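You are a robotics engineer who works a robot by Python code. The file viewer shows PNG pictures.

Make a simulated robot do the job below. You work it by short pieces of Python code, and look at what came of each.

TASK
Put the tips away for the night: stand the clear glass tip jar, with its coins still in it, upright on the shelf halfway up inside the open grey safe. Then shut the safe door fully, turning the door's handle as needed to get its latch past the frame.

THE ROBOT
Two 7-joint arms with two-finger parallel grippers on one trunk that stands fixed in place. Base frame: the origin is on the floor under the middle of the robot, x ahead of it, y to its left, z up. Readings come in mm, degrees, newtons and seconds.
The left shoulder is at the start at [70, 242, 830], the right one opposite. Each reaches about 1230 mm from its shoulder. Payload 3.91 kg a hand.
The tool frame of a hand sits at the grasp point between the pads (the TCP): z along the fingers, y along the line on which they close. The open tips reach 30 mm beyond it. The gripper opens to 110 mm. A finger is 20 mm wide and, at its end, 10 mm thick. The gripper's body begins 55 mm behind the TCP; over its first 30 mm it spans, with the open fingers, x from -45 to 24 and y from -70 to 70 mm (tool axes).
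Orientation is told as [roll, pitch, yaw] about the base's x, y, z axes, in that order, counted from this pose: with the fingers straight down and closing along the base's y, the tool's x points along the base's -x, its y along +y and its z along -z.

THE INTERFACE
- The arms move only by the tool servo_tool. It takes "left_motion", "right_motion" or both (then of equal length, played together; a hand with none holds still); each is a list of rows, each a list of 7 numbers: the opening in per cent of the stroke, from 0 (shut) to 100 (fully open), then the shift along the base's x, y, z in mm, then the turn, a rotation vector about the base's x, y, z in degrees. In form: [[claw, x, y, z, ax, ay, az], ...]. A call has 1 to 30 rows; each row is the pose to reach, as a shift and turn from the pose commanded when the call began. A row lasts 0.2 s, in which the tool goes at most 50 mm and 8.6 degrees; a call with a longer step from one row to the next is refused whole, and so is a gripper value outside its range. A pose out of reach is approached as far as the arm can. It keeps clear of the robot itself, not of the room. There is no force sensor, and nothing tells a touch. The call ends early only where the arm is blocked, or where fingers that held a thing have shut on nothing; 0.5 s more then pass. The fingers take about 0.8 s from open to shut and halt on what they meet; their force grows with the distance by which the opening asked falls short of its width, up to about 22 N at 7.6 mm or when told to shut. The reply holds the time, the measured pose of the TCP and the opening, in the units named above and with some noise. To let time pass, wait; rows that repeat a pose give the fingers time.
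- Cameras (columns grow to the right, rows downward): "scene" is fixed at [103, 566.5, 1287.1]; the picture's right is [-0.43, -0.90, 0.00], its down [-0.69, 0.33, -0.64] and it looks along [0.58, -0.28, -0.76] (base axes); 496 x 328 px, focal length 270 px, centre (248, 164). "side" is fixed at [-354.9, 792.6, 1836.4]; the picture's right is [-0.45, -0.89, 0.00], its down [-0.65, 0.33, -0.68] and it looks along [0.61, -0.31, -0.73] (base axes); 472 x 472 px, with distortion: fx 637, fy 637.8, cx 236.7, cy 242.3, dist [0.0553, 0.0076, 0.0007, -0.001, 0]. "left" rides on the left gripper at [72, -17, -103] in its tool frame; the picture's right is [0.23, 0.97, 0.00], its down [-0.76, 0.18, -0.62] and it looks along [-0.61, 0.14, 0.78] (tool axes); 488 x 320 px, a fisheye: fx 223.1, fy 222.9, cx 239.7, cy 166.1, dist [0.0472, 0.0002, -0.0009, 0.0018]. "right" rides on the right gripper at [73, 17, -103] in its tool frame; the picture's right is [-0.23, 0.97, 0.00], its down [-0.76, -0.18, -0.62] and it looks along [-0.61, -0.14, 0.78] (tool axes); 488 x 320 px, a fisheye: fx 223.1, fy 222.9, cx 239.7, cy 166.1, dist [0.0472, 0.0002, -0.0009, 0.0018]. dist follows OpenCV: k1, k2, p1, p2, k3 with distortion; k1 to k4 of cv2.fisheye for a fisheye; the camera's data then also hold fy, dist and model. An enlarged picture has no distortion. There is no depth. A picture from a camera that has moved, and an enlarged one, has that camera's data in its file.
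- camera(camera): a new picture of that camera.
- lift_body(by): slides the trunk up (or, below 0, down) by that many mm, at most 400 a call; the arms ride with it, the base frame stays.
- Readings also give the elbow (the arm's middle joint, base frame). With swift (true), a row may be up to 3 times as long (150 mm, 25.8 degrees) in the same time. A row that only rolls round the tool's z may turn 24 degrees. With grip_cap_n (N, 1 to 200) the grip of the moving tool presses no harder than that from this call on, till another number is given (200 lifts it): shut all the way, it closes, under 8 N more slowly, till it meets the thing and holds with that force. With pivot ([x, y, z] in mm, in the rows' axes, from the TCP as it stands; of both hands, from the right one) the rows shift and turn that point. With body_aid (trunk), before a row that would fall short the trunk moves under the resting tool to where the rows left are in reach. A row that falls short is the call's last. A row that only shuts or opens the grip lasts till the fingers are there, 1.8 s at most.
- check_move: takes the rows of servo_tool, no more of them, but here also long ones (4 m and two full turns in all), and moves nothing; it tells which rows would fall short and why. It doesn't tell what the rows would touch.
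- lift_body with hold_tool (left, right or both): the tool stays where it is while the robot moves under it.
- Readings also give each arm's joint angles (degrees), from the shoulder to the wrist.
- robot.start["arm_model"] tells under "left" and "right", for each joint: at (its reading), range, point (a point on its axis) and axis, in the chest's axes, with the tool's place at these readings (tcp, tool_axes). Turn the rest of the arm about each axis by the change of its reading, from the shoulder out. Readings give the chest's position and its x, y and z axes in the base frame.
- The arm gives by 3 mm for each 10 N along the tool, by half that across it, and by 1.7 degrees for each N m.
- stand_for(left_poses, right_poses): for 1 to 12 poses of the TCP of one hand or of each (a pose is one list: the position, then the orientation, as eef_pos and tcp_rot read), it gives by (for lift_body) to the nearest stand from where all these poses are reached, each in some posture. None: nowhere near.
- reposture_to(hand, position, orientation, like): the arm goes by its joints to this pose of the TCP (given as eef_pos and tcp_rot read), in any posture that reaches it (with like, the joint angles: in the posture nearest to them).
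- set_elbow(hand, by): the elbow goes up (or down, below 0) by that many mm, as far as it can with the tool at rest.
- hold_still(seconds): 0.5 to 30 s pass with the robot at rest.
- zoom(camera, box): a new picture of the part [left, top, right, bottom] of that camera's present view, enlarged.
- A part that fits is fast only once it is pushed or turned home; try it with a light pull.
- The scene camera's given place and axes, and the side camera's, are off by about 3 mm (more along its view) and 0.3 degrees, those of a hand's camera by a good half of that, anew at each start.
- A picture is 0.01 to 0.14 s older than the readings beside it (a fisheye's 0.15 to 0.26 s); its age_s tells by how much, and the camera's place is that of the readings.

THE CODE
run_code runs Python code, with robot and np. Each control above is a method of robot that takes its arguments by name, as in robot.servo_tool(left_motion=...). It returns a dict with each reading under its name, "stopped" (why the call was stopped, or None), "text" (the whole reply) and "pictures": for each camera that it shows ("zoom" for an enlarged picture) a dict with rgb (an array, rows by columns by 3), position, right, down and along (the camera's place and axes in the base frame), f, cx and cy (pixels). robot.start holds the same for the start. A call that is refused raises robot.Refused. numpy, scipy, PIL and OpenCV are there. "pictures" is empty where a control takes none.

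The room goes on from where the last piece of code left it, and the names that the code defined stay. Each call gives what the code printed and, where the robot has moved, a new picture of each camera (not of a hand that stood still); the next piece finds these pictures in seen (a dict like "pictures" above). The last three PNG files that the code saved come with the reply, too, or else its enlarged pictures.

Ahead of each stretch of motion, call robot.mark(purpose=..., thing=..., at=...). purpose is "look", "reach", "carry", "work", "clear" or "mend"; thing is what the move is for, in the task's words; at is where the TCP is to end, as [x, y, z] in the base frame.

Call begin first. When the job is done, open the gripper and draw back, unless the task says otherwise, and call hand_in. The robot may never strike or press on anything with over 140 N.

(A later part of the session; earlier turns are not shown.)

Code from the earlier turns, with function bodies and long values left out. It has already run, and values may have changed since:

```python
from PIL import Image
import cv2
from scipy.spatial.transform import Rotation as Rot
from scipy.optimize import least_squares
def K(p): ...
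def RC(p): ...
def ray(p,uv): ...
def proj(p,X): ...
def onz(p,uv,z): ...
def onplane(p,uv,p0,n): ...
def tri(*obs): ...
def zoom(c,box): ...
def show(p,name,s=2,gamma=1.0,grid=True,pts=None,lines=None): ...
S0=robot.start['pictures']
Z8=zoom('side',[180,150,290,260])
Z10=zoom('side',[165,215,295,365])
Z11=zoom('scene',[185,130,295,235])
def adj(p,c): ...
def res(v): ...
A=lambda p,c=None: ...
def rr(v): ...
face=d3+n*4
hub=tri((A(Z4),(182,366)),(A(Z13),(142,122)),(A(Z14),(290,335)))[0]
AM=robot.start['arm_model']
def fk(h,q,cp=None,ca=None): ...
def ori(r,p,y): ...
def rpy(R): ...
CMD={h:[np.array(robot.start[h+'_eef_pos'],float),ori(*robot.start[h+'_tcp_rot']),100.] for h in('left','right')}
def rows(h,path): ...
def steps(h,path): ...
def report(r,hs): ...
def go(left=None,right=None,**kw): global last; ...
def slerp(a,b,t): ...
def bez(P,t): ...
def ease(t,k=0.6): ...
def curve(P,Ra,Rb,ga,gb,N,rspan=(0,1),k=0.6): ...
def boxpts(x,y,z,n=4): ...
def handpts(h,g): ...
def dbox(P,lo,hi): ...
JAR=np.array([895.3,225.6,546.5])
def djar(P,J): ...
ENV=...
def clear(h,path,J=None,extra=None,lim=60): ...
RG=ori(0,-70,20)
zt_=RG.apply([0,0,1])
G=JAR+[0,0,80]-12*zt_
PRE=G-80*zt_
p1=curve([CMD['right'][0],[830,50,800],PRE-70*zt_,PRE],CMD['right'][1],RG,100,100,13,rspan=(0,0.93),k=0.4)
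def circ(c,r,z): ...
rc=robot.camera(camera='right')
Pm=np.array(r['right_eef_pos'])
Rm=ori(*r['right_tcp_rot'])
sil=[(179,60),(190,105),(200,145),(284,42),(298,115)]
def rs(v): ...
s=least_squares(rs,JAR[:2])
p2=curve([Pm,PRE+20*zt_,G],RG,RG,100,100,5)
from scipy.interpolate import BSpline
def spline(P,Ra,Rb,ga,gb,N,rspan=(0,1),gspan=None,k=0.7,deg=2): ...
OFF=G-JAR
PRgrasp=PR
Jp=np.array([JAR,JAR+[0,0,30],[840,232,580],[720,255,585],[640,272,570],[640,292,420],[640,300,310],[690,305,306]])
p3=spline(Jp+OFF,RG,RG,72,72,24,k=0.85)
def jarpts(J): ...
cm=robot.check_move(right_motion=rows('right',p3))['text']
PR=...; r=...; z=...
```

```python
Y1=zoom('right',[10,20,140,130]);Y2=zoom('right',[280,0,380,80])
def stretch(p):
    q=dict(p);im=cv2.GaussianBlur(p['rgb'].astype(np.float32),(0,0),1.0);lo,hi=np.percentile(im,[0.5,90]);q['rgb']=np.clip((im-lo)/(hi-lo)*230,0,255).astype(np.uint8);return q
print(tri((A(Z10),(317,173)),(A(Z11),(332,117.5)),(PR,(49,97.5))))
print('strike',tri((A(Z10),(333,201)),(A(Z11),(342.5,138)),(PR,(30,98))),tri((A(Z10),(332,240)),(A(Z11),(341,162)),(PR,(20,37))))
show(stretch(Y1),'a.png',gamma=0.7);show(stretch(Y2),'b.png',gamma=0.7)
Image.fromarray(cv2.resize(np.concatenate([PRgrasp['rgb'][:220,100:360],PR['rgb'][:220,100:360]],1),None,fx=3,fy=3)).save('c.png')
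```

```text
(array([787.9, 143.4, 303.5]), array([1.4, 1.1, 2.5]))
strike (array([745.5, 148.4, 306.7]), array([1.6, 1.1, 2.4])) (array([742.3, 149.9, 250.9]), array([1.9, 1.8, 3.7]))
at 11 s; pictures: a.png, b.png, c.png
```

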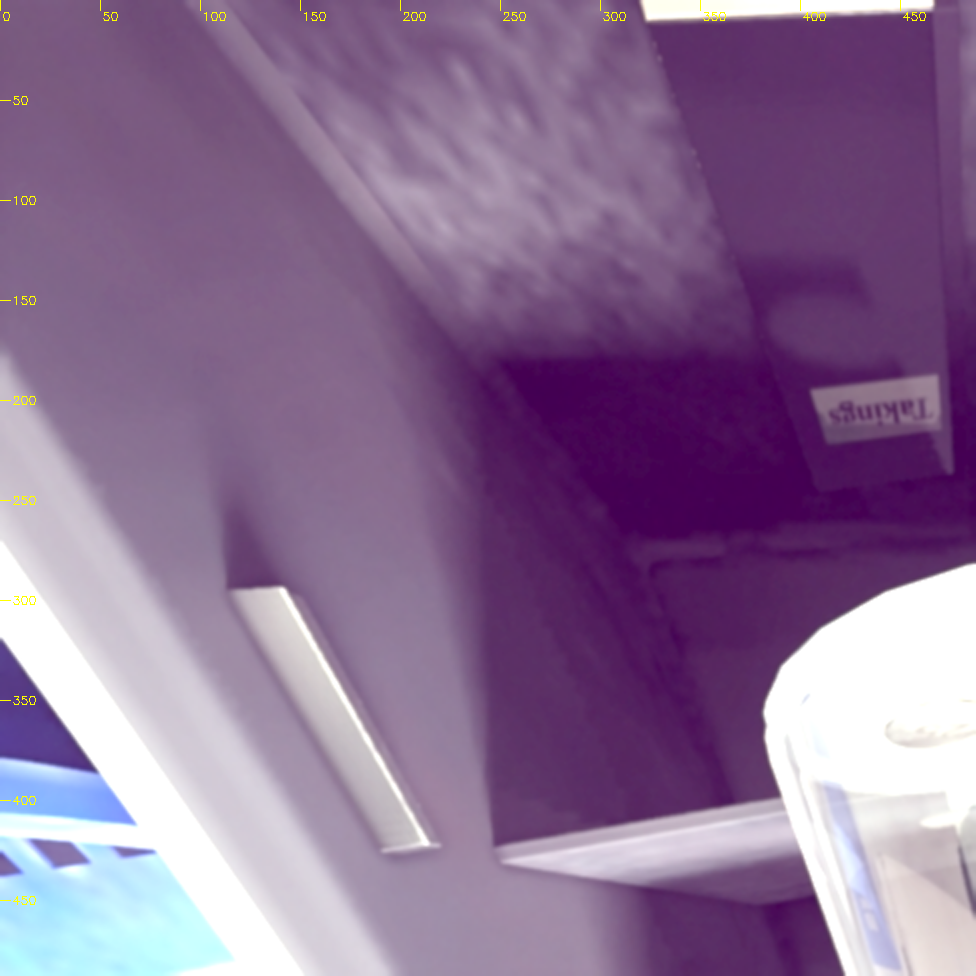

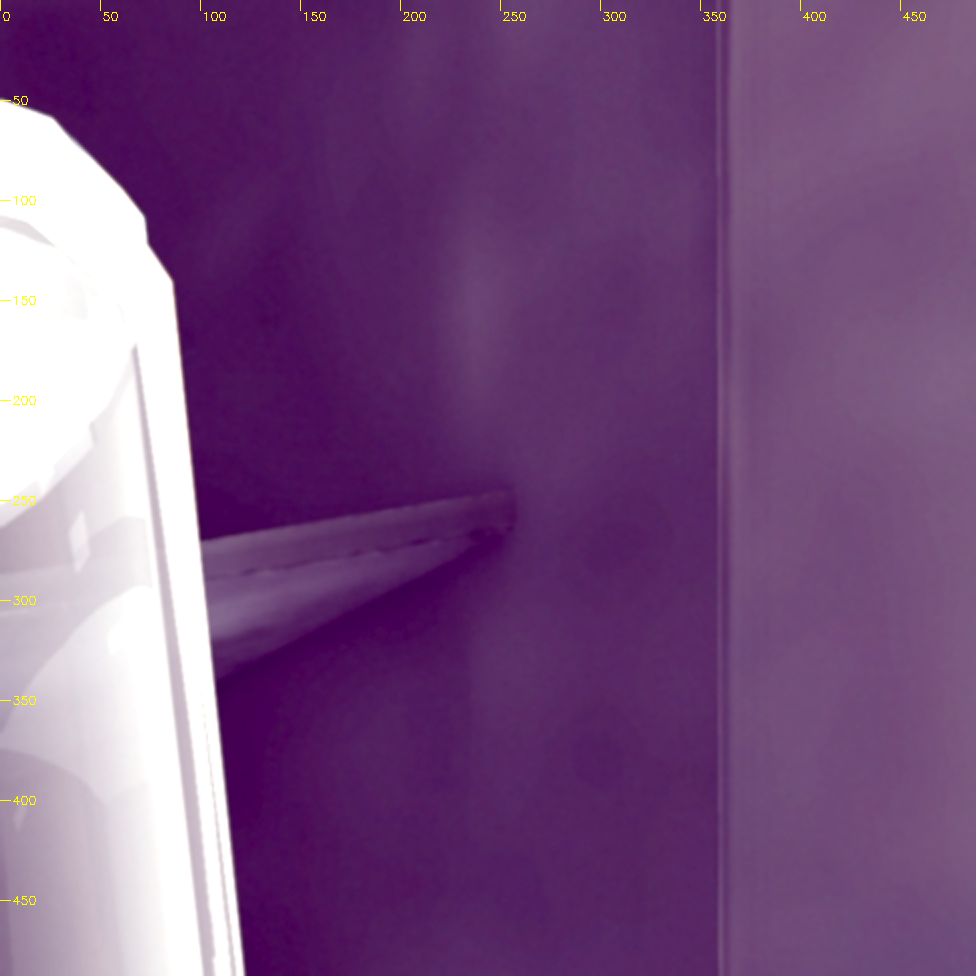

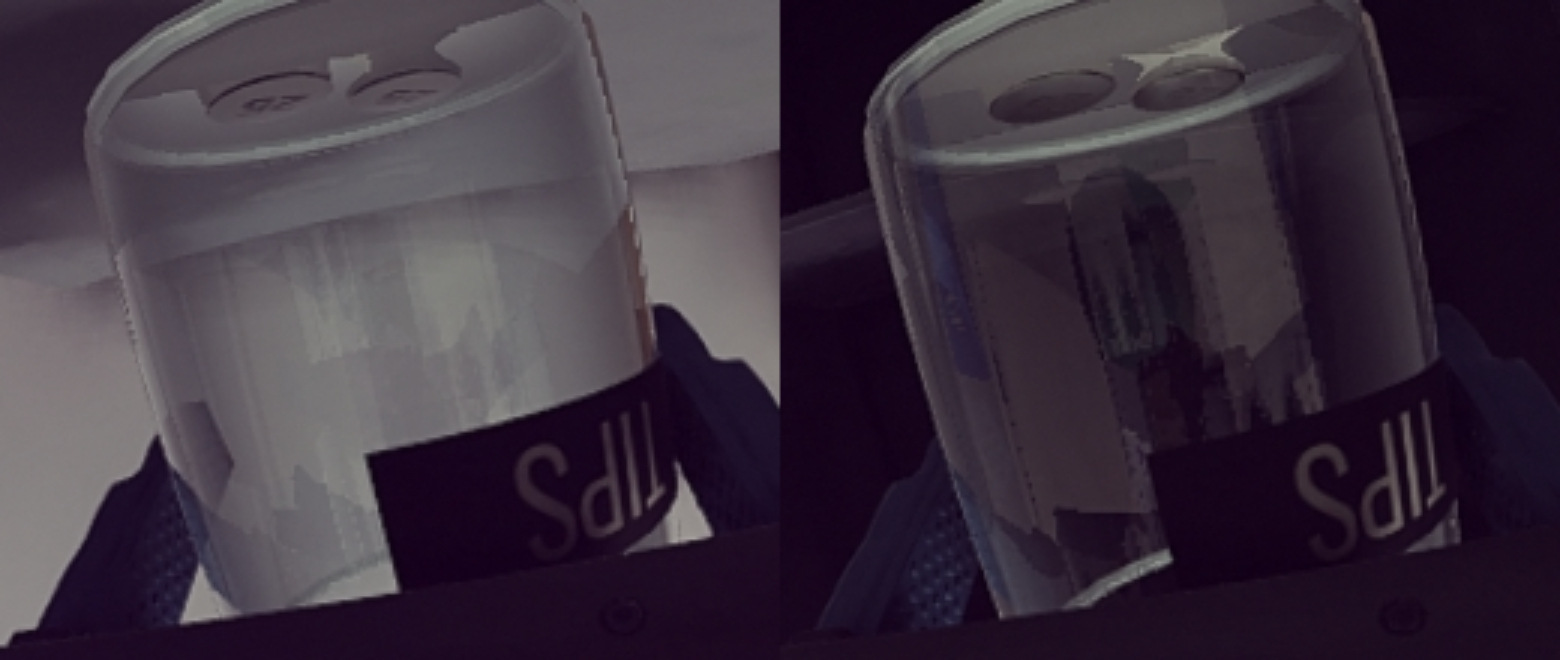

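```python
print(PR['position'],PRgrasp['position'])
print('corner',tri((A(Z10),(317,173)),(A(Z11),(332,117.5)),(Y1,(250,431))))
for nm,p,uv in [('R top',Y1,(250,431)),('R bot',Y1,(247,424)),('mid top',Y1,(390,409)),('L top',Y2,(257,264)),('L bot',Y2,(256,245)),('Lm top',Y2,(102,290))]:
    print(nm,onplane(p,uv,[788,0,0],[1,0,0]))
print('back corner',onplane(Y1,(380,452),[0,142,0],[0,1,0]))
print('safe top by the same camera',onplane(PRgrasp,(128,96),[1128.5,0,0],[1,0,0]),onplane(PRgrasp,(0,71),[0,111.5,0],[0,1,0]),onplane(PRgrasp,(60,82),[0,111.5,0],[0,1,0]),onplane(PRgrasp,(330,53),[1128,0,0],[1,0,0]))
print('lip',onplane(A(Z8),(362,364),[0,148,0],[0,1,0]),[onplane(A(Z8),(250,405),[x,0,0],[1,0,0]) for x in (733,738,743)])
for X in (855,862,870):
    print(X,clear('right',[(np.array([X,312,303+dz])+OFF,RG,90) for dz in (12,)],lim=40),clear('right',[(np.array([X,312,303+dz])+OFF,RG,90) for dz in (0,)],lim=40))
```

```text
[560.8 275.  357.2] [767.2 196.  597.6]
corner (array([787.3, 143.5, 304.2]), array([1.2, 0.9, 2. ]))
R top [788.  145.4 304.3]
R bot [788.  145.8 299.8]
mid top [788.  236.7 305.8]
L top [788.  490.3 304.6]
L bot [788.  490.2 299.1]
Lm top [788.  431.3 304.3]
back corner [1098.8  142.   302.3]
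safe top by the same camera [1128.5  123.8  552.6] [870.5 111.5 548.6] [938.4 111.5 548.1] [1128.   494.9  546.3]
lip [734.2 148.  515.6] [array([733. , 232.6, 517.7]), array([738. , 230. , 511.7]), array([743. , 227.4, 505.6])]
855 {('body', 'top'): (20.7, 0), ('wrist', 'top'): (32.2, 0)} {('body', 'top'): (32.7, 0)}
862 {('body', 'top'): (20.7, 0), ('wrist', 'top'): (27.2, 0)} {('body', 'top'): (32.7, 0), ('wrist', 'top'): (33.7, 0)}
870 {('body', 'top'): (20.7, 0), ('wrist', 'top'): (21.8, 0)} {('body', 'top'): (32.7, 0), ('wrist', 'top'): (26.8, 0)}
at 11 s; pictures: none, as the robot has not moved
```

```python
ENV['shelf']=([787,141,298],[1100,497,304])
JP=np.array([862,314,301.0]);GP=JP+OFF
c=CMD['right'][0]
p4=spline([c,c+[15,1,11],c+[60,3,11],GP+[-50,-3,15],GP+[0,0,14],GP],RG,RG,72,72,12,k=1.0)
for p,_,_ in p4: print(p-OFF)
print(steps('right',p4),clear('right',p4,lim=40))
robot.mark(purpose='carry',thing='clear glass tip jar',at=GP.tolist())
r=go(right=p4)
PR=robot.camera(camera='right')['pictures']['right']
show(PR,'a.png',s=3,gamma=0.55)
z=A(zoom('side',[190,225,290,325]),'side');show(z,'b.png',gamma=0.6)
z=zoom('right',[90,0,330,110]);show(z,'c.png',gamma=0.55)
```

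```text
[693.  305.2 308. ]
[701.7 305.7 312.5]
[716.1 306.5 316.2]
[734.8 307.3 317. ]
[756.1 308.3 316.8]
[778.5 309.4 316.5]
[801.  310.5 316.2]
[822.2 311.6 315.8]
[840.9 312.7 315.3]
[855.3 313.6 311.9]
[861.5 314.  304.5]
[862. 314. 301.]
(np.float64(22.51622684164539), np.float64(0.0)) {('body', 'top'): (20.4, 8), ('wrist', 'top'): (33.4, 10)}
right [852.5, 310.9, 384.6] [-0.1, -70.1, 20.4] w 99.0 err [ 1.1  0.8 -0.5] [ 0.  -0.1  0.3] q [64.3, 1.3, -98.0, 75.5, -9.2, -56.1, 94.2] elbow [555.9, -217.9, 589.0]
t 13.9 stopped None chest [7.5, 4.0, 829.3]
at 14 s; pictures: scene, right, side, a.png, b.png, c.png
```

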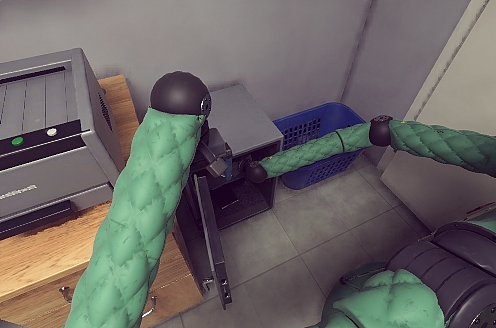

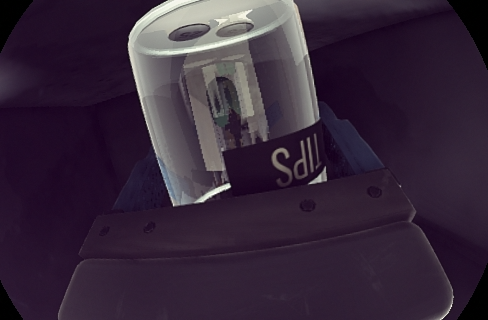

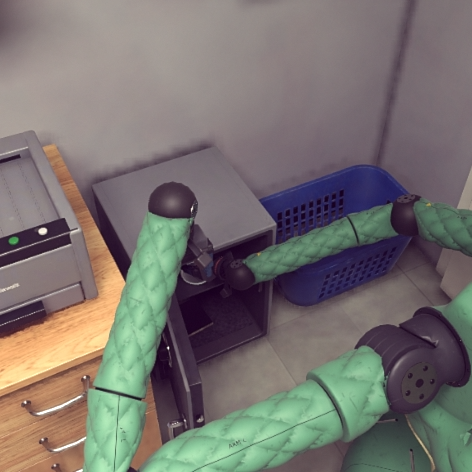

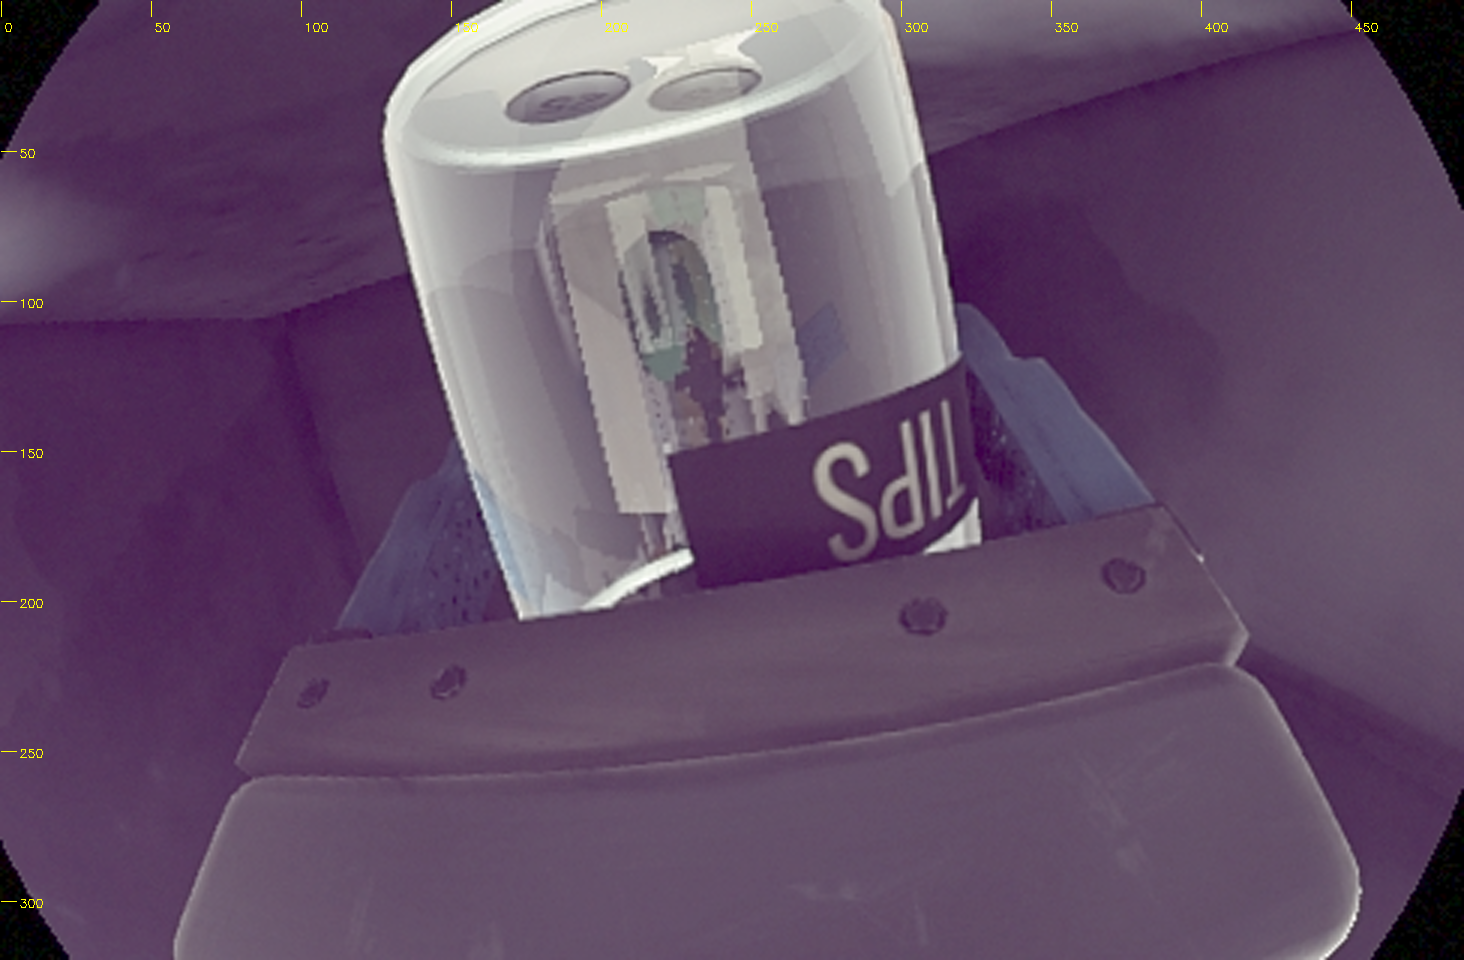

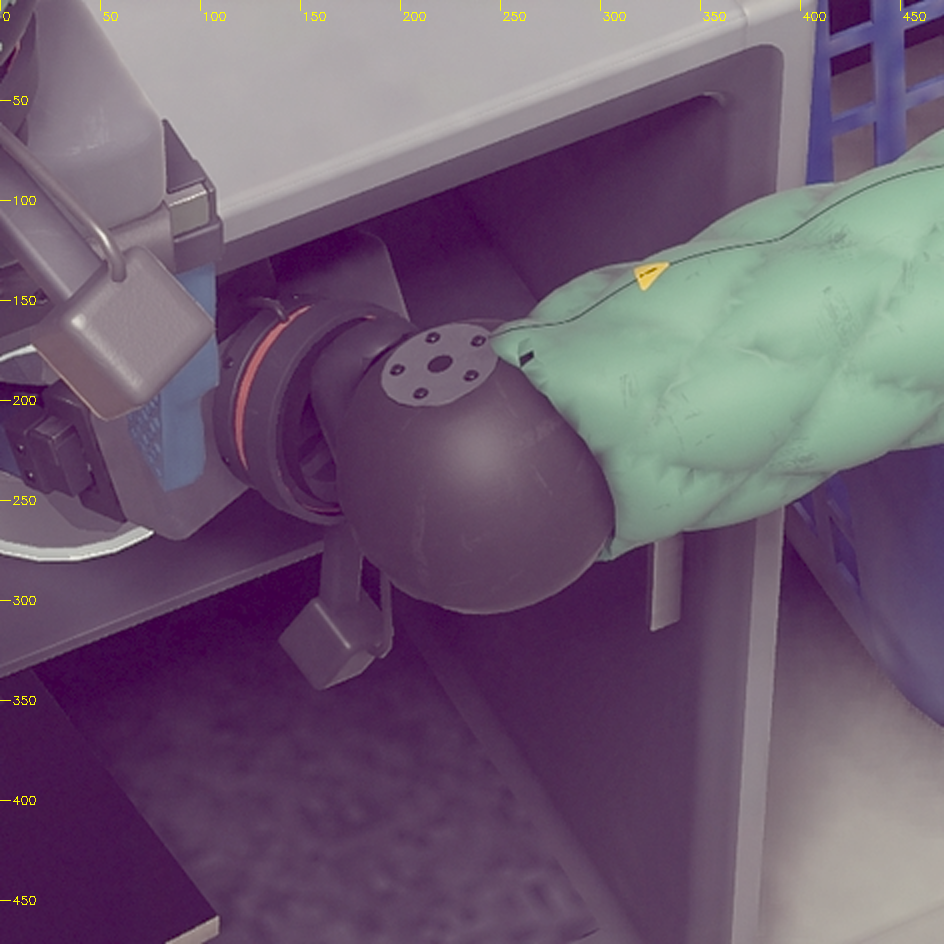

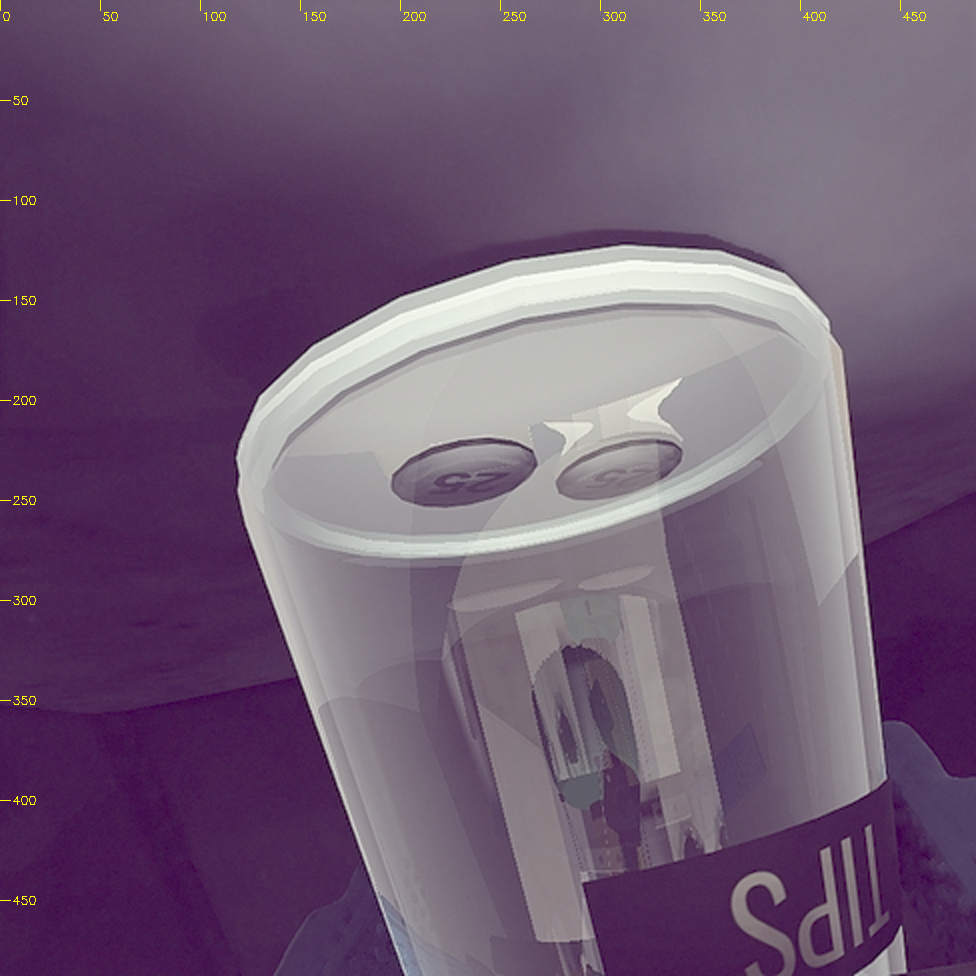

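```python
print(PR['position'],PRgrasp['position'])
print(onplane(PR,(0,107.5),[0,143,0],[0,1,0]),onplane(PR,(93,105),[0,143,0],[0,1,0]),onplane(PR,(450,11),[0,495,0],[0,1,0]),onplane(PR,(380,27),[0,495,0],[0,1,0]))
zs=A(zoom('side',[165,235,245,315]),'side');show(zs,'a.png',gamma=0.6,lines=[circ([863,315],46,303.5)])
```

```text
[734.2 284.7 350.9] [767.2 196.  597.6]
[898.6 143.  302. ] [1125.6  143.   300.1] [816.7 495.  304.7] [895.5 495.  303. ]
at 14 s; pictures: a.png
```

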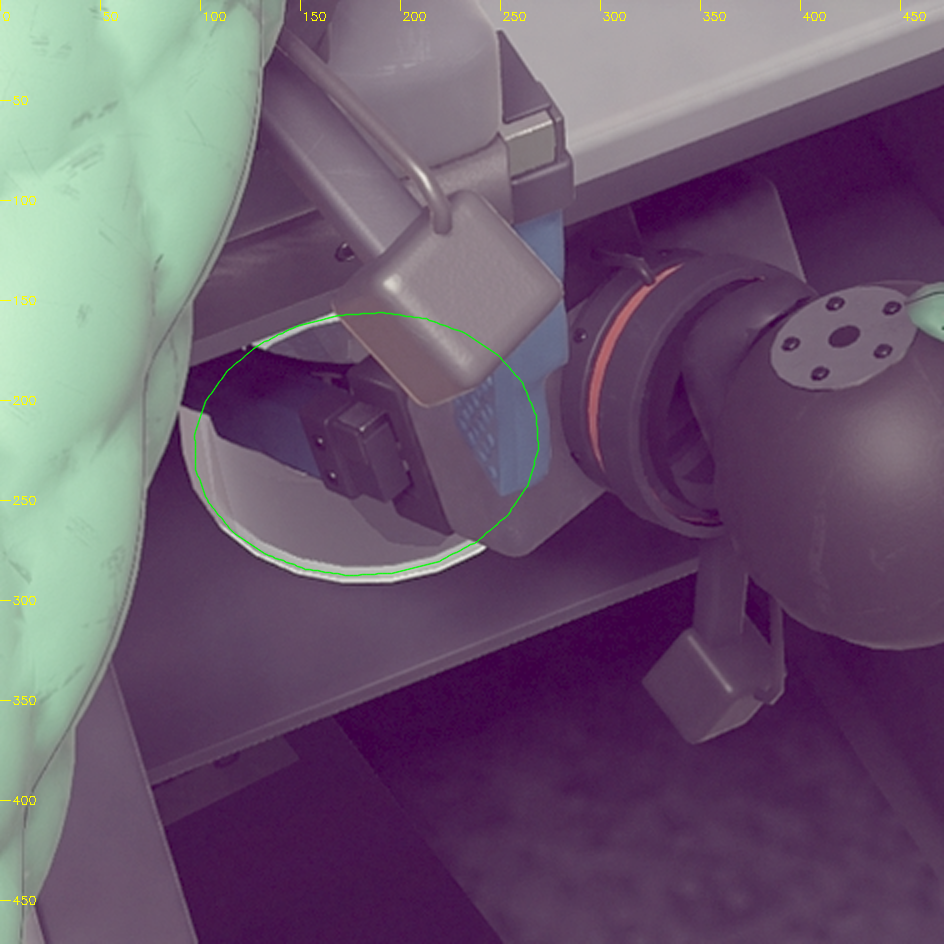

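```python
print('right wall',[onz(A(S0['scene']),uv,0) for uv in [(380,178),(425,225),(362,155)]],[onz(A(S0['side']),uv,0) for uv in [(438,272),(470,305)]])
print('basket',tri((A(S0['scene']),(298,169)),(A(S0['side']),(306,275)),(A(S0['right']),(240,-8))),onz(A(S0['scene']),(298,169),280),onz(A(S0['scene']),(372,143),280))
def iksim(h,q,path,v=True):
    q=np.array(q,float);rg=np.array(AM[h]['range']);out=[]
    for p,R,g in path:
        for it in range(40):
            P,T=fk(h,q);e=np.r_[np.array(p)+[-5,-4,7]-P[-1],200*Rot.from_matrix(R.as_matrix()@T.T).as_rotvec()]
            if np.linalg.norm(e)<0.3:break
            J=np.zeros((6,7))
            for i in range(7):
                d=q.copy();d[i]+=0.05;P2,T2=fk(h,d);J[:,i]=np.r_[P2[-1]-P[-1],200*Rot.from_matrix(T2@T.T).as_rotvec()]/0.05
            dq=J.T@np.linalg.solve(J@J.T+0.01*np.eye(6),e);dq*=min(1,3/np.abs(dq).max());q=np.clip(q+dq,rg[:,0],rg[:,1])
        out.append((q.copy(),P[3],np.linalg.norm(e)))
    return out
o=iksim('right',robot.start['right_joint angles'],p1+p2+p3+p4);print(o[len(p1)-1],o[len(p1+p2+p3)-1],o[-1],sep='\n')
hd=np.array([np.cos(np.radians(20)),np.sin(np.radians(20)),0])
PARK=np.array([640,-10,385.]);RP=ori(0,-70,45)
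p5=spline([GP,GP-110*hd+[0,0,4],GP-225*hd+[0,0,4],PARK],RG,RP,100,100,16,rspan=(0.3,1),k=0.9)
print(steps('right',p5),clear('right',p5,JP+[1,1,2]))
print(robot.check_move(right_motion=rows('right',p5))['text'])
for x in iksim('right',last['right_joint angles'],p5)[3::4]:print(x)
H=np.array([723,494,0.])
def dframe(a):
    t=np.radians(270-a);u=np.array([np.cos(t),np.sin(t),0]);return u,np.array([u[1],-u[0],0])
u,n=dframe(100.05);print('face',(face-H)@u,(face-H)@n,'hub',(hub-H)@u,(hub-H)@n)
```

```text
right wall [array([ 638.6, -560. ,    0. ]), array([ 301.1, -552.6,    0. ]), array([ 829.8, -587.7,    0. ])] [array([ 694.3, -593.1,    0. ]), array([ 520.2, -594.5,    0. ])]
basket (array([760. , -11. , 235.8]), array([11.2, 19.9, 29. ])) [732.2   1.4 280. ] [ 714.4 -440.3  280. ]
(array([ 71.5,  16.5, -80.7, 105.5,   8.3, -71.1,  73.4]), array([ 574.3, -361.4,  668.3]), np.float64(0.23767300946923214))
(array([ 57.3,   5.6, -98. ,  97. , -14.7, -74.5,  90.7]), array([ 524. , -259.1,  533.5]), np.float64(0.035901777233234955))
(array([ 61.8,   1.9, -94.7,  76.3, -10. , -56.4,  90.6]), array([ 546.8, -224.1,  571.8]), np.float64(0.01669416053835627))
(np.float64(40.057873103379684), np.float64(3.220912388392858)) {('fing', 'jar'): (4.5, 1), ('body', 'top'): (33.9, 1), ('body', 'rwall'): (46.2, 4), ('body', 'jar'): (13.1, 0), ('cam', 'shelf'): (55.1, 0), ('wrist', 'top'): (40.5, 0), ('fing', 'rwall'): (17.5, 8)}
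every row is in reach
(array([ 62.9,   6. , -99.2,  87.8, -10.4, -64.5,  94. ]), array([ 550.5, -262.8,  578.7]), np.float64(0.06430512042923847))
(array([  61.8,   16.5, -103.7,  107.7,  -15.5,  -68.2,   93.8]), array([ 532.7, -361.8,  572.7]), np.float64(0.00039530480395656584))
(array([  65. ,   35.1, -108.6,  118.4,  -22.9,  -50.3,   95.8]), array([ 485.3, -525. ,  624.4]), np.float64(0.21661360500603724))
(array([  66.1,   44.4, -109.7,  120.1,  -28.7,  -37.8,   98.2]), array([ 441.7, -596.1,  652.7]), np.float64(0.08250541252902169))
face 350.2147426947494 -5.357703966199007 hub 294.9380658848392 39.87119700622763
at 14 s; pictures: scene, side
```

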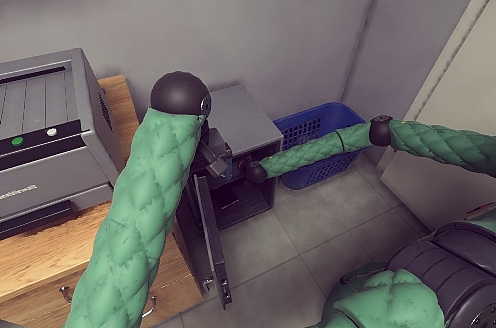

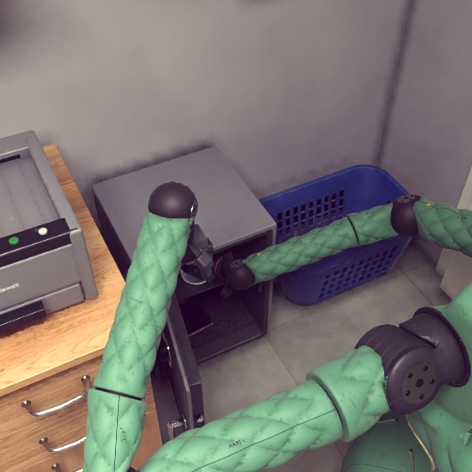

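```python
def campose(h,p,R):
    s=1 if h=='right' else -1;q=dict(S0[h]);q['position']=p+R.apply([73,17*s,-103.]);q['right']=R.apply([-0.228*s,.974,0]);q['down']=R.apply([-.762,-.179*s,-.622]);q['along']=R.apply([-.605,-.142*s,.783]);return q
u,n=dframe(18);latch=H+350*u-28*n+[0,0,275];print(latch)
for PARK,e in [([800,70,660],(0,-15,70)),([830,80,670],(0,-10,70)),([780,110,660],(0,0,60)),([760,100,650],(0,0,45)),([800,130,680],(0,-70,20))]:
    PARK=np.array(PARK,float);RP=ori(*e)
    p5=spline([GP,GP-110*hd+[0,0,4],GP-215*hd+[0,0,4],[645,190,520],[670,140,650],PARK],RG,RP,100,100,20,rspan=(0.3,1),k=0.9)
    o=iksim('right',last['right_joint angles'],p5)
    print(PARK,e,steps('right',p5),clear('right',p5,JP+[1,1,2],lim=35),'min elbow y',min(x[1][1] for x in o),o[-1],proj(campose('right',PARK,RP),latch))
def pushpose(a,gap,pitch,yaw,z=470,rr=320):
    u,n=dframe(a);R=ori(0,pitch,yaw);tip=H+rr*u+(-5.4+gap)*n+[0,0,z];return (tip-R.apply([0,0,30]),R,0)
def doorf(a):
    u,n=dframe(a)
    def f(W):
        L=np.stack([(W-H)@u,(W-H)@n,W[:,2]],1)
        return np.minimum(dbox(L,[-3,-45,30],[352,-5.4,515]),dbox(L,[284,-5,158],[306,47,286]))
    return f
ps=pushpose(100,25,-45,-20)
l1=spline([CMD['left'][0],[370,530,720],[330,575,560],ps[0]],CMD['left'][1],ps[1],100,0,13,rspan=(0,0.85),k=0.8)
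print(ps[0],steps('left',l1),clear('left',l1,extra={'door':lambda W,i:doorf(100)(W)}))
angs=[100-80*ease(i/20,1) for i in range(1,21)]
l2=[pushpose(a,11,-45-20*(100-a)/80,-20) for a in angs]
print(clear('left',l2,extra={'door':lambda W,i:doorf(angs[i])(W)}))
def hpose(a,phi,back=0,rl=55,g=0,pitch=-90):
    u,n=dframe(a);hubp=H+295*u+39*n+[0,0,275];T=Rot.from_rotvec(-n*np.radians(phi))
    return (hubp+T.apply([0,0,-rl])+back*n,T*ori(0,pitch,-a),g)
pg=hpose(20,0,70)
l3=spline([l2[-1][0],l2[-1][0]+[-100,35,0],pg[0]+[-30,10,40],pg[0]],l2[-1][1],pg[1],0,50,10)
o=iksim('left',last['left_joint angles'],l1+l2+l3+[hpose(20,0,5)])
for x in o[::4]+o[-1:]:print(x)
for sg in(1,-1):
    print(sg,[x for x in iksim('left',o[-1][0],[hpose(20,sg*f,5) for f in range(10,91,10)])][2::3])
```

```text
[641.5 152.5 275. ]
[800.  70. 660.] (0, -15, 70) (np.float64(43.54328213872919), np.float64(7.536295885950571)) {('fing', 'jar'): (4.4, 1), ('body', 'top'): (34.0, 1), ('body', 'jar'): (12.8, 0), ('fing', 'top'): (14.9, 11), ('fing', 'rwall'): (14.9, 11)} min elbow y -448.31757156144585 (array([ 94.8,  25. , -94.2,  95.5,  94.1, -72.4,   0.3]), array([ 575.2, -437.5,  870.3]), np.float64(0.14891585586120337)) [[318.3  -1.4]]
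[830.  80. 670.] (0, -10, 70) (np.float64(45.22034064196396), np.float64(7.906865203206076)) {('fing', 'jar'): (4.5, 1), ('body', 'top'): (33.9, 1), ('body', 'jar'): (13.1, 0), ('fing', 'rwall'): (14.9, 10), ('fing', 'top'): (14.7, 10)} min elbow y -433.82485473210227 (array([ 94.5,  21. , -92.6,  88.5,  94.7, -79.1,  -2.6]), array([ 587.7, -401.7,  869.3]), np.float64(0.16298420973237007)) [[328.5   3.5]]
[780. 110. 660.] (0, 0, 60) (np.float64(41.17080437013087), np.float64(8.191535767242609)) {('fing', 'jar'): (4.4, 1), ('body', 'top'): (34.0, 2), ('body', 'jar'): (12.5, 0), ('fing', 'rwall'): (15.5, 11), ('fing', 'top'): (15.5, 11)} min elbow y -395.08191713453954 (array([ 91.4,  16.7, -89. ,  90.4,  91.4, -91.4,  13.7]), array([ 599.4, -362.6,  844.2]), np.float64(0.13887629345758307)) [[303.5  21.8]]
[760. 100. 650.] (0, 0, 45) (np.float64(40.02419566388026), np.float64(7.618860500862293)) {('fing', 'jar'): (4.4, 1), ('body', 'top'): (33.8, 2), ('body', 'jar'): (12.3, 0), ('fing', 'rwall'): (20.3, 12), ('fing', 'top'): (20.3, 12)} min elbow y -388.7389954631159 (array([ 86.6,  18.2, -83.9,  94.1,  87.2, -95.2,  30.6]), array([ 595.5, -376.5,  803.4]), np.float64(0.11336179908388726)) [[293.9  16.5]]
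[800. 130. 680.] (0, -70, 20) (np.float64(42.62902208111978), np.float64(0.0)) {('fing', 'jar'): (4.4, 1), ('body', 'top'): (34.0, 1), ('body', 'jar'): (12.7, 0), ('fing', 'rwall'): (28.3, 11), ('fing', 'top'): (28.3, 11)} min elbow y -432.27895493047316 (array([ 78.7,  24.4, -86.4, 112.5,  12.6, -70.1,  79.1]), array([ 569.5, -432. ,  733.1]), np.float64(0.050620391561078566)) [[ 194.3 -485.6]]
[391.3 576.1 491.2] (np.float64(42.4729695957733), np.float64(6.201756190070467)) {('fing', 'desk'): (19.8, 12), ('body', 'desk'): (21.4, 12), ('fing', 'door'): (5.5, 10), ('body', 'door'): (34.4, 12)}
{('fing', 'desk'): (36.8, 0), ('fing', 'door'): (-4.5, 4), ('body', 'desk'): (24.6, 0), ('body', 'door'): (32.4, 0)}
(array([ -29.9,   84.2,   61.6,  132. ,  107.6, -115. ,   41. ]), array([ 74.9, 783.4, 802.7]), np.float64(0.5169855031687152))
(array([ -31. ,   60.6,   62.5,  143.3,   90.1, -108.9,   22.4]), array([-36.7, 729.4, 618.8]), np.float64(0.21327269964377696))
(array([-34.8,  28.3,  59.6, 142.4,  75.6, -89.6, -18.6]), array([-177.4,  526.5,  441.3]), np.float64(0.01590640418820552))
(array([-32. ,  23.5,  50.1, 135.4,  69.6, -81. , -29.5]), array([-165.9,  483.6,  406.8]), np.float64(0.16866398758558912))
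(array([-32.9,  19. ,  46.9, 141.3,  66. , -79.3, -27.6]), array([-181. ,  443.8,  394.8]), np.float64(0.0007742030761223239))
(array([-31.8,  11.2,  35.6, 144. ,  54.7, -75.7, -24.6]), array([-180.9,  368.6,  367.2]), np.float64(51.51924337308116))
(array([-24.5,   3.2,  17.2, 144. ,  36.2, -73.1, -22.5]), array([-120.7,  283.6,  324.9]), np.float64(63.59871937276368))
(array([-15.2,  -2.1,   6.6, 143.4,  25.3, -69.8, -22.5]), array([-35.8, 226.7, 299.1]), np.float64(0.0007448977444610643))
(array([-11.3,  -3.6,   4.3, 139.3,  23. , -67.7, -22.8]), array([  1.4, 210.7, 293.7]), np.float64(0.011171550374664715))
(array([-29.4,   1.3,   8.2, 139.8,  40.8, -43.8, -34.2]), array([-162.5,  259.4,  341.4]), np.float64(0.09530522952684756))
(array([-27.3,  36.2, -18.8, 116.7,  70.3,  14. , -47.9]), array([-101.8,  552. ,  420.5]), np.float64(0.001885657060596796))
(array([-14.5,  34.9, -27.8, 105.7,  65. ,  18.9, -40.7]), array([-10.9, 537. , 383. ]), np.float64(0.0016822670502613375))
1 [(array([-16. ,  33.7, -22.6, 105.6,  55.1,  15.3, -60.8]), array([-22.7, 530.1, 380.9]), np.float64(0.004036449355610797)), (array([-17.7,  31.9, -17. , 107.3,  43.2,  10.8, -79.4]), array([-36.9, 518.5, 376.7]), np.float64(0.22068360385791072)), (array([-19.1,  30. , -12.7, 110.3,  29.5,   6.5, -96.4]), array([-49.5, 505. , 371.9]), np.float64(0.13280576870284733))]
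-1 [(array([-13.5,  35.5, -31.4, 107.5,  73.7,  21.2, -20. ]), array([ -3.9, 540.3, 384. ]), np.float64(0.00905089025942834)), (array([-13.3,  35.8, -32.9, 110.6,  81.9,  22. ,   1.1]), array([ -2.5, 542.1, 385. ]), np.float64(0.008073035802496261)), (array([-13.8,  36. , -32.2, 114.1,  89.6,  21.4,  22.9]), array([ -5.9, 544.1, 386.9]), np.float64(0.009537069695583583))]
at 14 s; pictures: none, as the robot has not moved
```

```python
def hpose(a,phi,back=0,rl=55,g=0,pitch=-90,up=False,yaw=0):
    u,n=dframe(a);hubp=H+295*u+39*n+[0,0,275];T=Rot.from_rotvec(-n*np.radians(phi))
    R=ori(0,pitch,-a+yaw)
    if up:R=R*Rot.from_rotvec([0,0,np.pi])
    return (hubp+T.apply([0,0,-rl])+back*n,T*R,g)
for pitch in(-90,-75):
    WAIT=np.array([455,130,300.]);RW=ori(0,pitch,0)
    p5=spline([GP,GP-110*hd+[0,0,4],GP-225*hd+[0,0,4],WAIT],RG,RW,100,55,14,rspan=(0.3,1),k=0.9)
    pg=hpose(15,0,70,pitch=pitch)
    p6=spline([WAIT,pg[0]],RW,pg[1],55,55,5)+[hpose(15,0,5,pitch=pitch)]
    o=iksim('right',last['right_joint angles'],p5+p6)
    print(pitch,o[13],o[-1],sep='\n')
    for sg in(1,-1):
        tp=[hpose(15,sg*f,5,pitch=pitch) for f in (20,40,60)]+[hpose(0,sg*60,5,pitch=pitch),hpose(0,sg*90,5,pitch=pitch)]
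        print(sg,*iksim('right',o[-1][0],tp)[2:],sep='\n')
        print(robot.check_move(right_motion=rows('right',p5+p6+tp))['text'])
def spose(a,z=503,g=55,rr=312,pitch=0,nn=-25):
    u,n=dframe(a);return (H+rr*u+nn*n+[0,0,z],ori(0,pitch,90-a),g)
s0=spose(100,pitch=-15)
l1=spline([CMD['left'][0],s0[0]+[0,0,150],s0[0]],CMD['left'][1],s0[1],100,55,10,rspan=(0,0.5),k=0.8)
angs=[100-85*ease(i/20,1) for i in range(1,21)]
l2=[spose(a,pitch=np.interp(a,[15,70,100],[5,5,-15])) for a in angs]
print(s0[0],clear('left',l1,extra={'door':lambda W,i:doorf(100)(W)}),clear('left',l2,extra={'door':lambda W,i:doorf(angs[i])(W)}),sep='\n')
for x in iksim('left',last['left_joint angles'],l1+l2)[2::3]:print(x)
print(robot.check_move(left_motion=rows('left',l1+l2))['text'])
```

```text
-90
(array([  44.4,   12.3, -116.2,  108.6,  -50.2, -113. ,  102.5]), array([ 433.4, -325.6,  436. ]), np.float64(0.09204778276615413))
(array([  40.5,   -0.9, -104.6,   76.9,  -42.2, -107. ,  109.7]), array([ 414.7, -198.9,  413.8]), np.float64(0.0009496233027215354))
1
(array([  34.6,   -4. ,  -93.7,   74. ,  -52. , -100.9,  162.1]), array([ 373.5, -168.1,  387. ]), np.float64(0.024170722717645993))
(array([ 40.1,   2.3, -96.1,  77.3, -50. , -85. , 165.4]), array([ 416.7, -227.4,  413.4]), np.float64(0.023457702995775122))
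(array([ 26.2,   1.1, -75.7,  79.9, -65.5, -72.4, 172. ]), array([ 320.2, -218.3,  349.8]), np.float64(42.50867077212268))
right hand would fall short: row 25 (row 25: joint 7 at its end (1 is at the shoulder); short by 8.0 mm and 9.0 degrees; the last pose is in reach with the trunk moved by -100.0 mm; with body_aid the robot looks for a place from which the rows are in reach)
-1
(array([  49.6,    2. , -114.8,   86.3,  -31.3, -115. ,   54.9]), array([ 473.5, -227.7,  467.8]), np.float64(0.8254724299706688))
(array([  56.4,    7.2, -118.1,   86.4,  -32.7,  -96.7,   59.4]), array([ 511.6, -278. ,  516.9]), np.float64(0.0028764000064645076))
(array([  63.2,    5.8, -124.4,   90.4,  -25.5, -100.8,   33.2]), array([ 544.3, -266.7,  567.5]), np.float64(0.0534246556156979))
every row is in reach
-75
(array([  44.3,   13.8, -112. ,  113.7,  -35.8, -109.7,  102.2]), array([ 433.2, -338.8,  438.8]), np.float64(0.0788060817505472))
(array([  41.4,    1. , -101.2,   82.9,  -29.1, -103.4,  108.2]), array([ 423.1, -215.8,  419.3]), np.float64(0.0010070233841406393))
1
(array([ 35.8,   1.3, -94. ,  82.6, -46.5, -88.9, 160.1]), array([ 385.4, -218.1,  389.7]), np.float64(0.07649363545234343))
(array([ 42. ,   7.3, -96.2,  84.1, -44.2, -71.5, 163.1]), array([ 430.2, -274.9,  425.9]), np.float64(0.17307781768280314))
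(array([ 25.8,   6. , -74.8,  84.4, -66. , -56.4, 172. ]), array([ 318.2, -264.6,  348.6]), np.float64(44.09904538231389))
right hand would fall short: row 25 (row 25: the arm would meet the robot's body; short by 4.0 mm and 5.0 degrees; another posture of the arm reaches the last pose; with body_aid the robot looks for a place from which the rows are in reach)
-1
(array([  41. ,    1.7, -100.6,   83.9,  -33.2, -115. ,   48. ]), array([ 422.7, -221.5,  418.7]), np.float64(15.4031085665568))
(array([  46.9,    7.5, -102.6,   85.1,  -32.3,  -99.7,   48.6]), array([ 460.1, -277.7,  454.9]), np.float64(0.0032130485795507373))
(array([  53. ,    5.9, -110.5,   85.5,  -30.4, -107.8,   23.8]), array([ 495.7, -264. ,  494.5]), np.float64(0.012525108074534714))
every row is in reach
[411.4 523.6 503. ]
{('fing', 'desk'): (27.1, 3), ('body', 'desk'): (6.6, 9), ('fing', 'door'): (10.3, 9), ('wrist', 'desk'): (48.4, 8), ('body', 'door'): (34.9, 9)}
{('fing', 'desk'): (35.6, 0), ('fing', 'door'): (10.2, 0), ('body', 'desk'): (9.8, 0), ('body', 'door'): (35.2, 0), ('wrist', 'desk'): (50.9, 0), ('body', 'top'): (6.9, 19), ('body', 'rwall'): (14.8, 19), ('fing', 'top'): (19.7, 19), ('fing', 'rwall'): (32.6, 19)}
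(array([ -32. ,   76.6,   58.6,  137. ,   97.5, -109.9,   33.6]), array([ 36.8, 775.4, 740. ]), np.float64(0.0006349434926468694))
(array([-38.4,  61.6,  50.5, 142.3,  77.3, -98.2,  19.2]), array([-55. , 731.4, 634. ]), np.float64(0.0008412388008852387))
(array([-43. ,  56.5,  40.1, 140.4,  64.6, -88.7,  14.9]), array([-98.7, 706.2, 607.5]), np.float64(0.0032767239017675886))
(array([-42.4,  57.6,  36.4, 140.9,  62.4, -88.8,  19.6]), array([-90.1, 710.4, 610. ]), np.float64(0.02241812788371071))
(array([-33.4,  67. ,  22.5, 143.4,  63.9, -93.2,  43.8]), array([-10.1, 745.3, 646. ]), np.float64(0.08422313938760856))
(array([   3.4,   65.6,  -13.5,  141. ,   71.9, -104.4,   73.1]), array([120.4, 730.9, 601.5]), np.float64(0.001851610801119087))
(array([  18.9,   49.9,  -25.4,  136.7,   66.9, -115. ,   96.9]), array([218.8, 645.3, 499.9]), np.float64(0.2258691813383888))
(array([  30. ,   42.5,  -34.6,  128.2,   64.4, -115. ,  115.9]), array([303.4, 592.1, 488.2]), np.float64(0.24572188858358474))
(array([  35. ,   37.1,  -36.8,  120. ,   61.4, -115. ,  126. ]), array([350.1, 550.6, 483.3]), np.float64(0.2992182538201747))
(array([  36.5,   35.1,  -36.9,  116.6,   59.9, -115. ,  129.1]), array([365.5, 534.9, 482.4]), np.float64(0.16740135177205429))
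left hand would fall short: row 24, 25, 26, 27, 28, 29, 30 (row 24: the arm would meet the other arm; short by 5.0 mm and 1.0 degrees; the last pose is in reach with the trunk moved by -50.0 mm; with body_aid the robot looks for a place from which the rows are in reach)
at 14 s; pictures: scene, side
```

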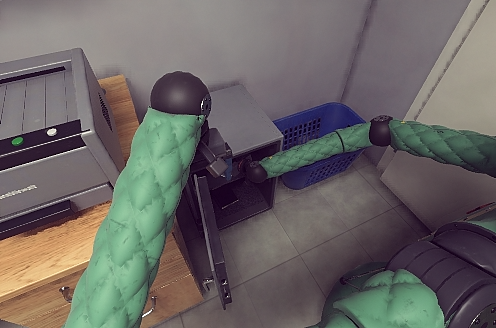

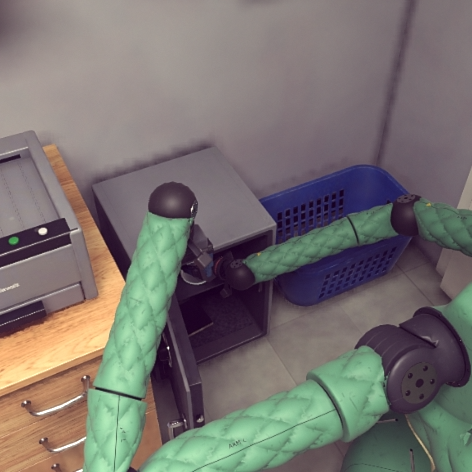

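```python
WAIT=np.array([465,130,285.]);RW=ori(0,-88,3)
p5=spline([GP,GP-110*hd+[0,0,4],GP-225*hd+[0,0,4],WAIT],RG,RW,100,50,14,rspan=(0.3,1),k=0.9)
print(steps('right',p5),clear('right',p5,JP+[1,1,2],lim=35))
print(clear('right',[p5[-1]]*18,extra={'door':lambda W,i:doorf(100-5*i)(W)},lim=100))
cm=robot.check_move(right_motion=rows('right',p5))['text'];print(cm)
if cm.startswith('every'):
    robot.mark(purpose='clear',thing='clear glass tip jar',at=WAIT.tolist())
    r=go(right=[(GP,RG,100)]+p5)
    PR=robot.camera(camera='right')['pictures']['right']
    show(PR,'a.png',s=3,gamma=0.55)
    z=A(zoom('scene',[195,135,275,215]),'scene');show(z,'b.png',gamma=0.6,lines=[circ([863,315],46,303.5)])
    q=proj(PR,[863,315,360])[0];z=zoom('right',[int(q[0]-45),max(0,int(q[1]-45)),int(q[0]+45),int(q[1]+45)]);show(z,'c.png',gamma=0.55)
```

```text
(np.float64(46.21063397043434), np.float64(3.6330093785442954)) {('fing', 'jar'): (4.5, 0), ('body', 'top'): (33.7, 1), ('body', 'jar'): (14.8, 0)}
{('body', 'door'): (78.3, 9), ('fing', 'door'): (41.6, 12)}
every row is in reach
right [467.5, 130.1, 285.2] [-4.9, -87.9, 8.3] w 54.0 err [2.5 0.1 0.2] [-0.2  0.1  0.4] q [36.1, 16.5, -106.6, 107.2, -56.4, -99.9, 98.6] elbow [373.2, -362.8, 396.5]
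t 18.4 stopped None chest [3.2, 4.2, 829.3]
at 18 s; pictures: scene, right, side, a.png, b.png, c.png
```

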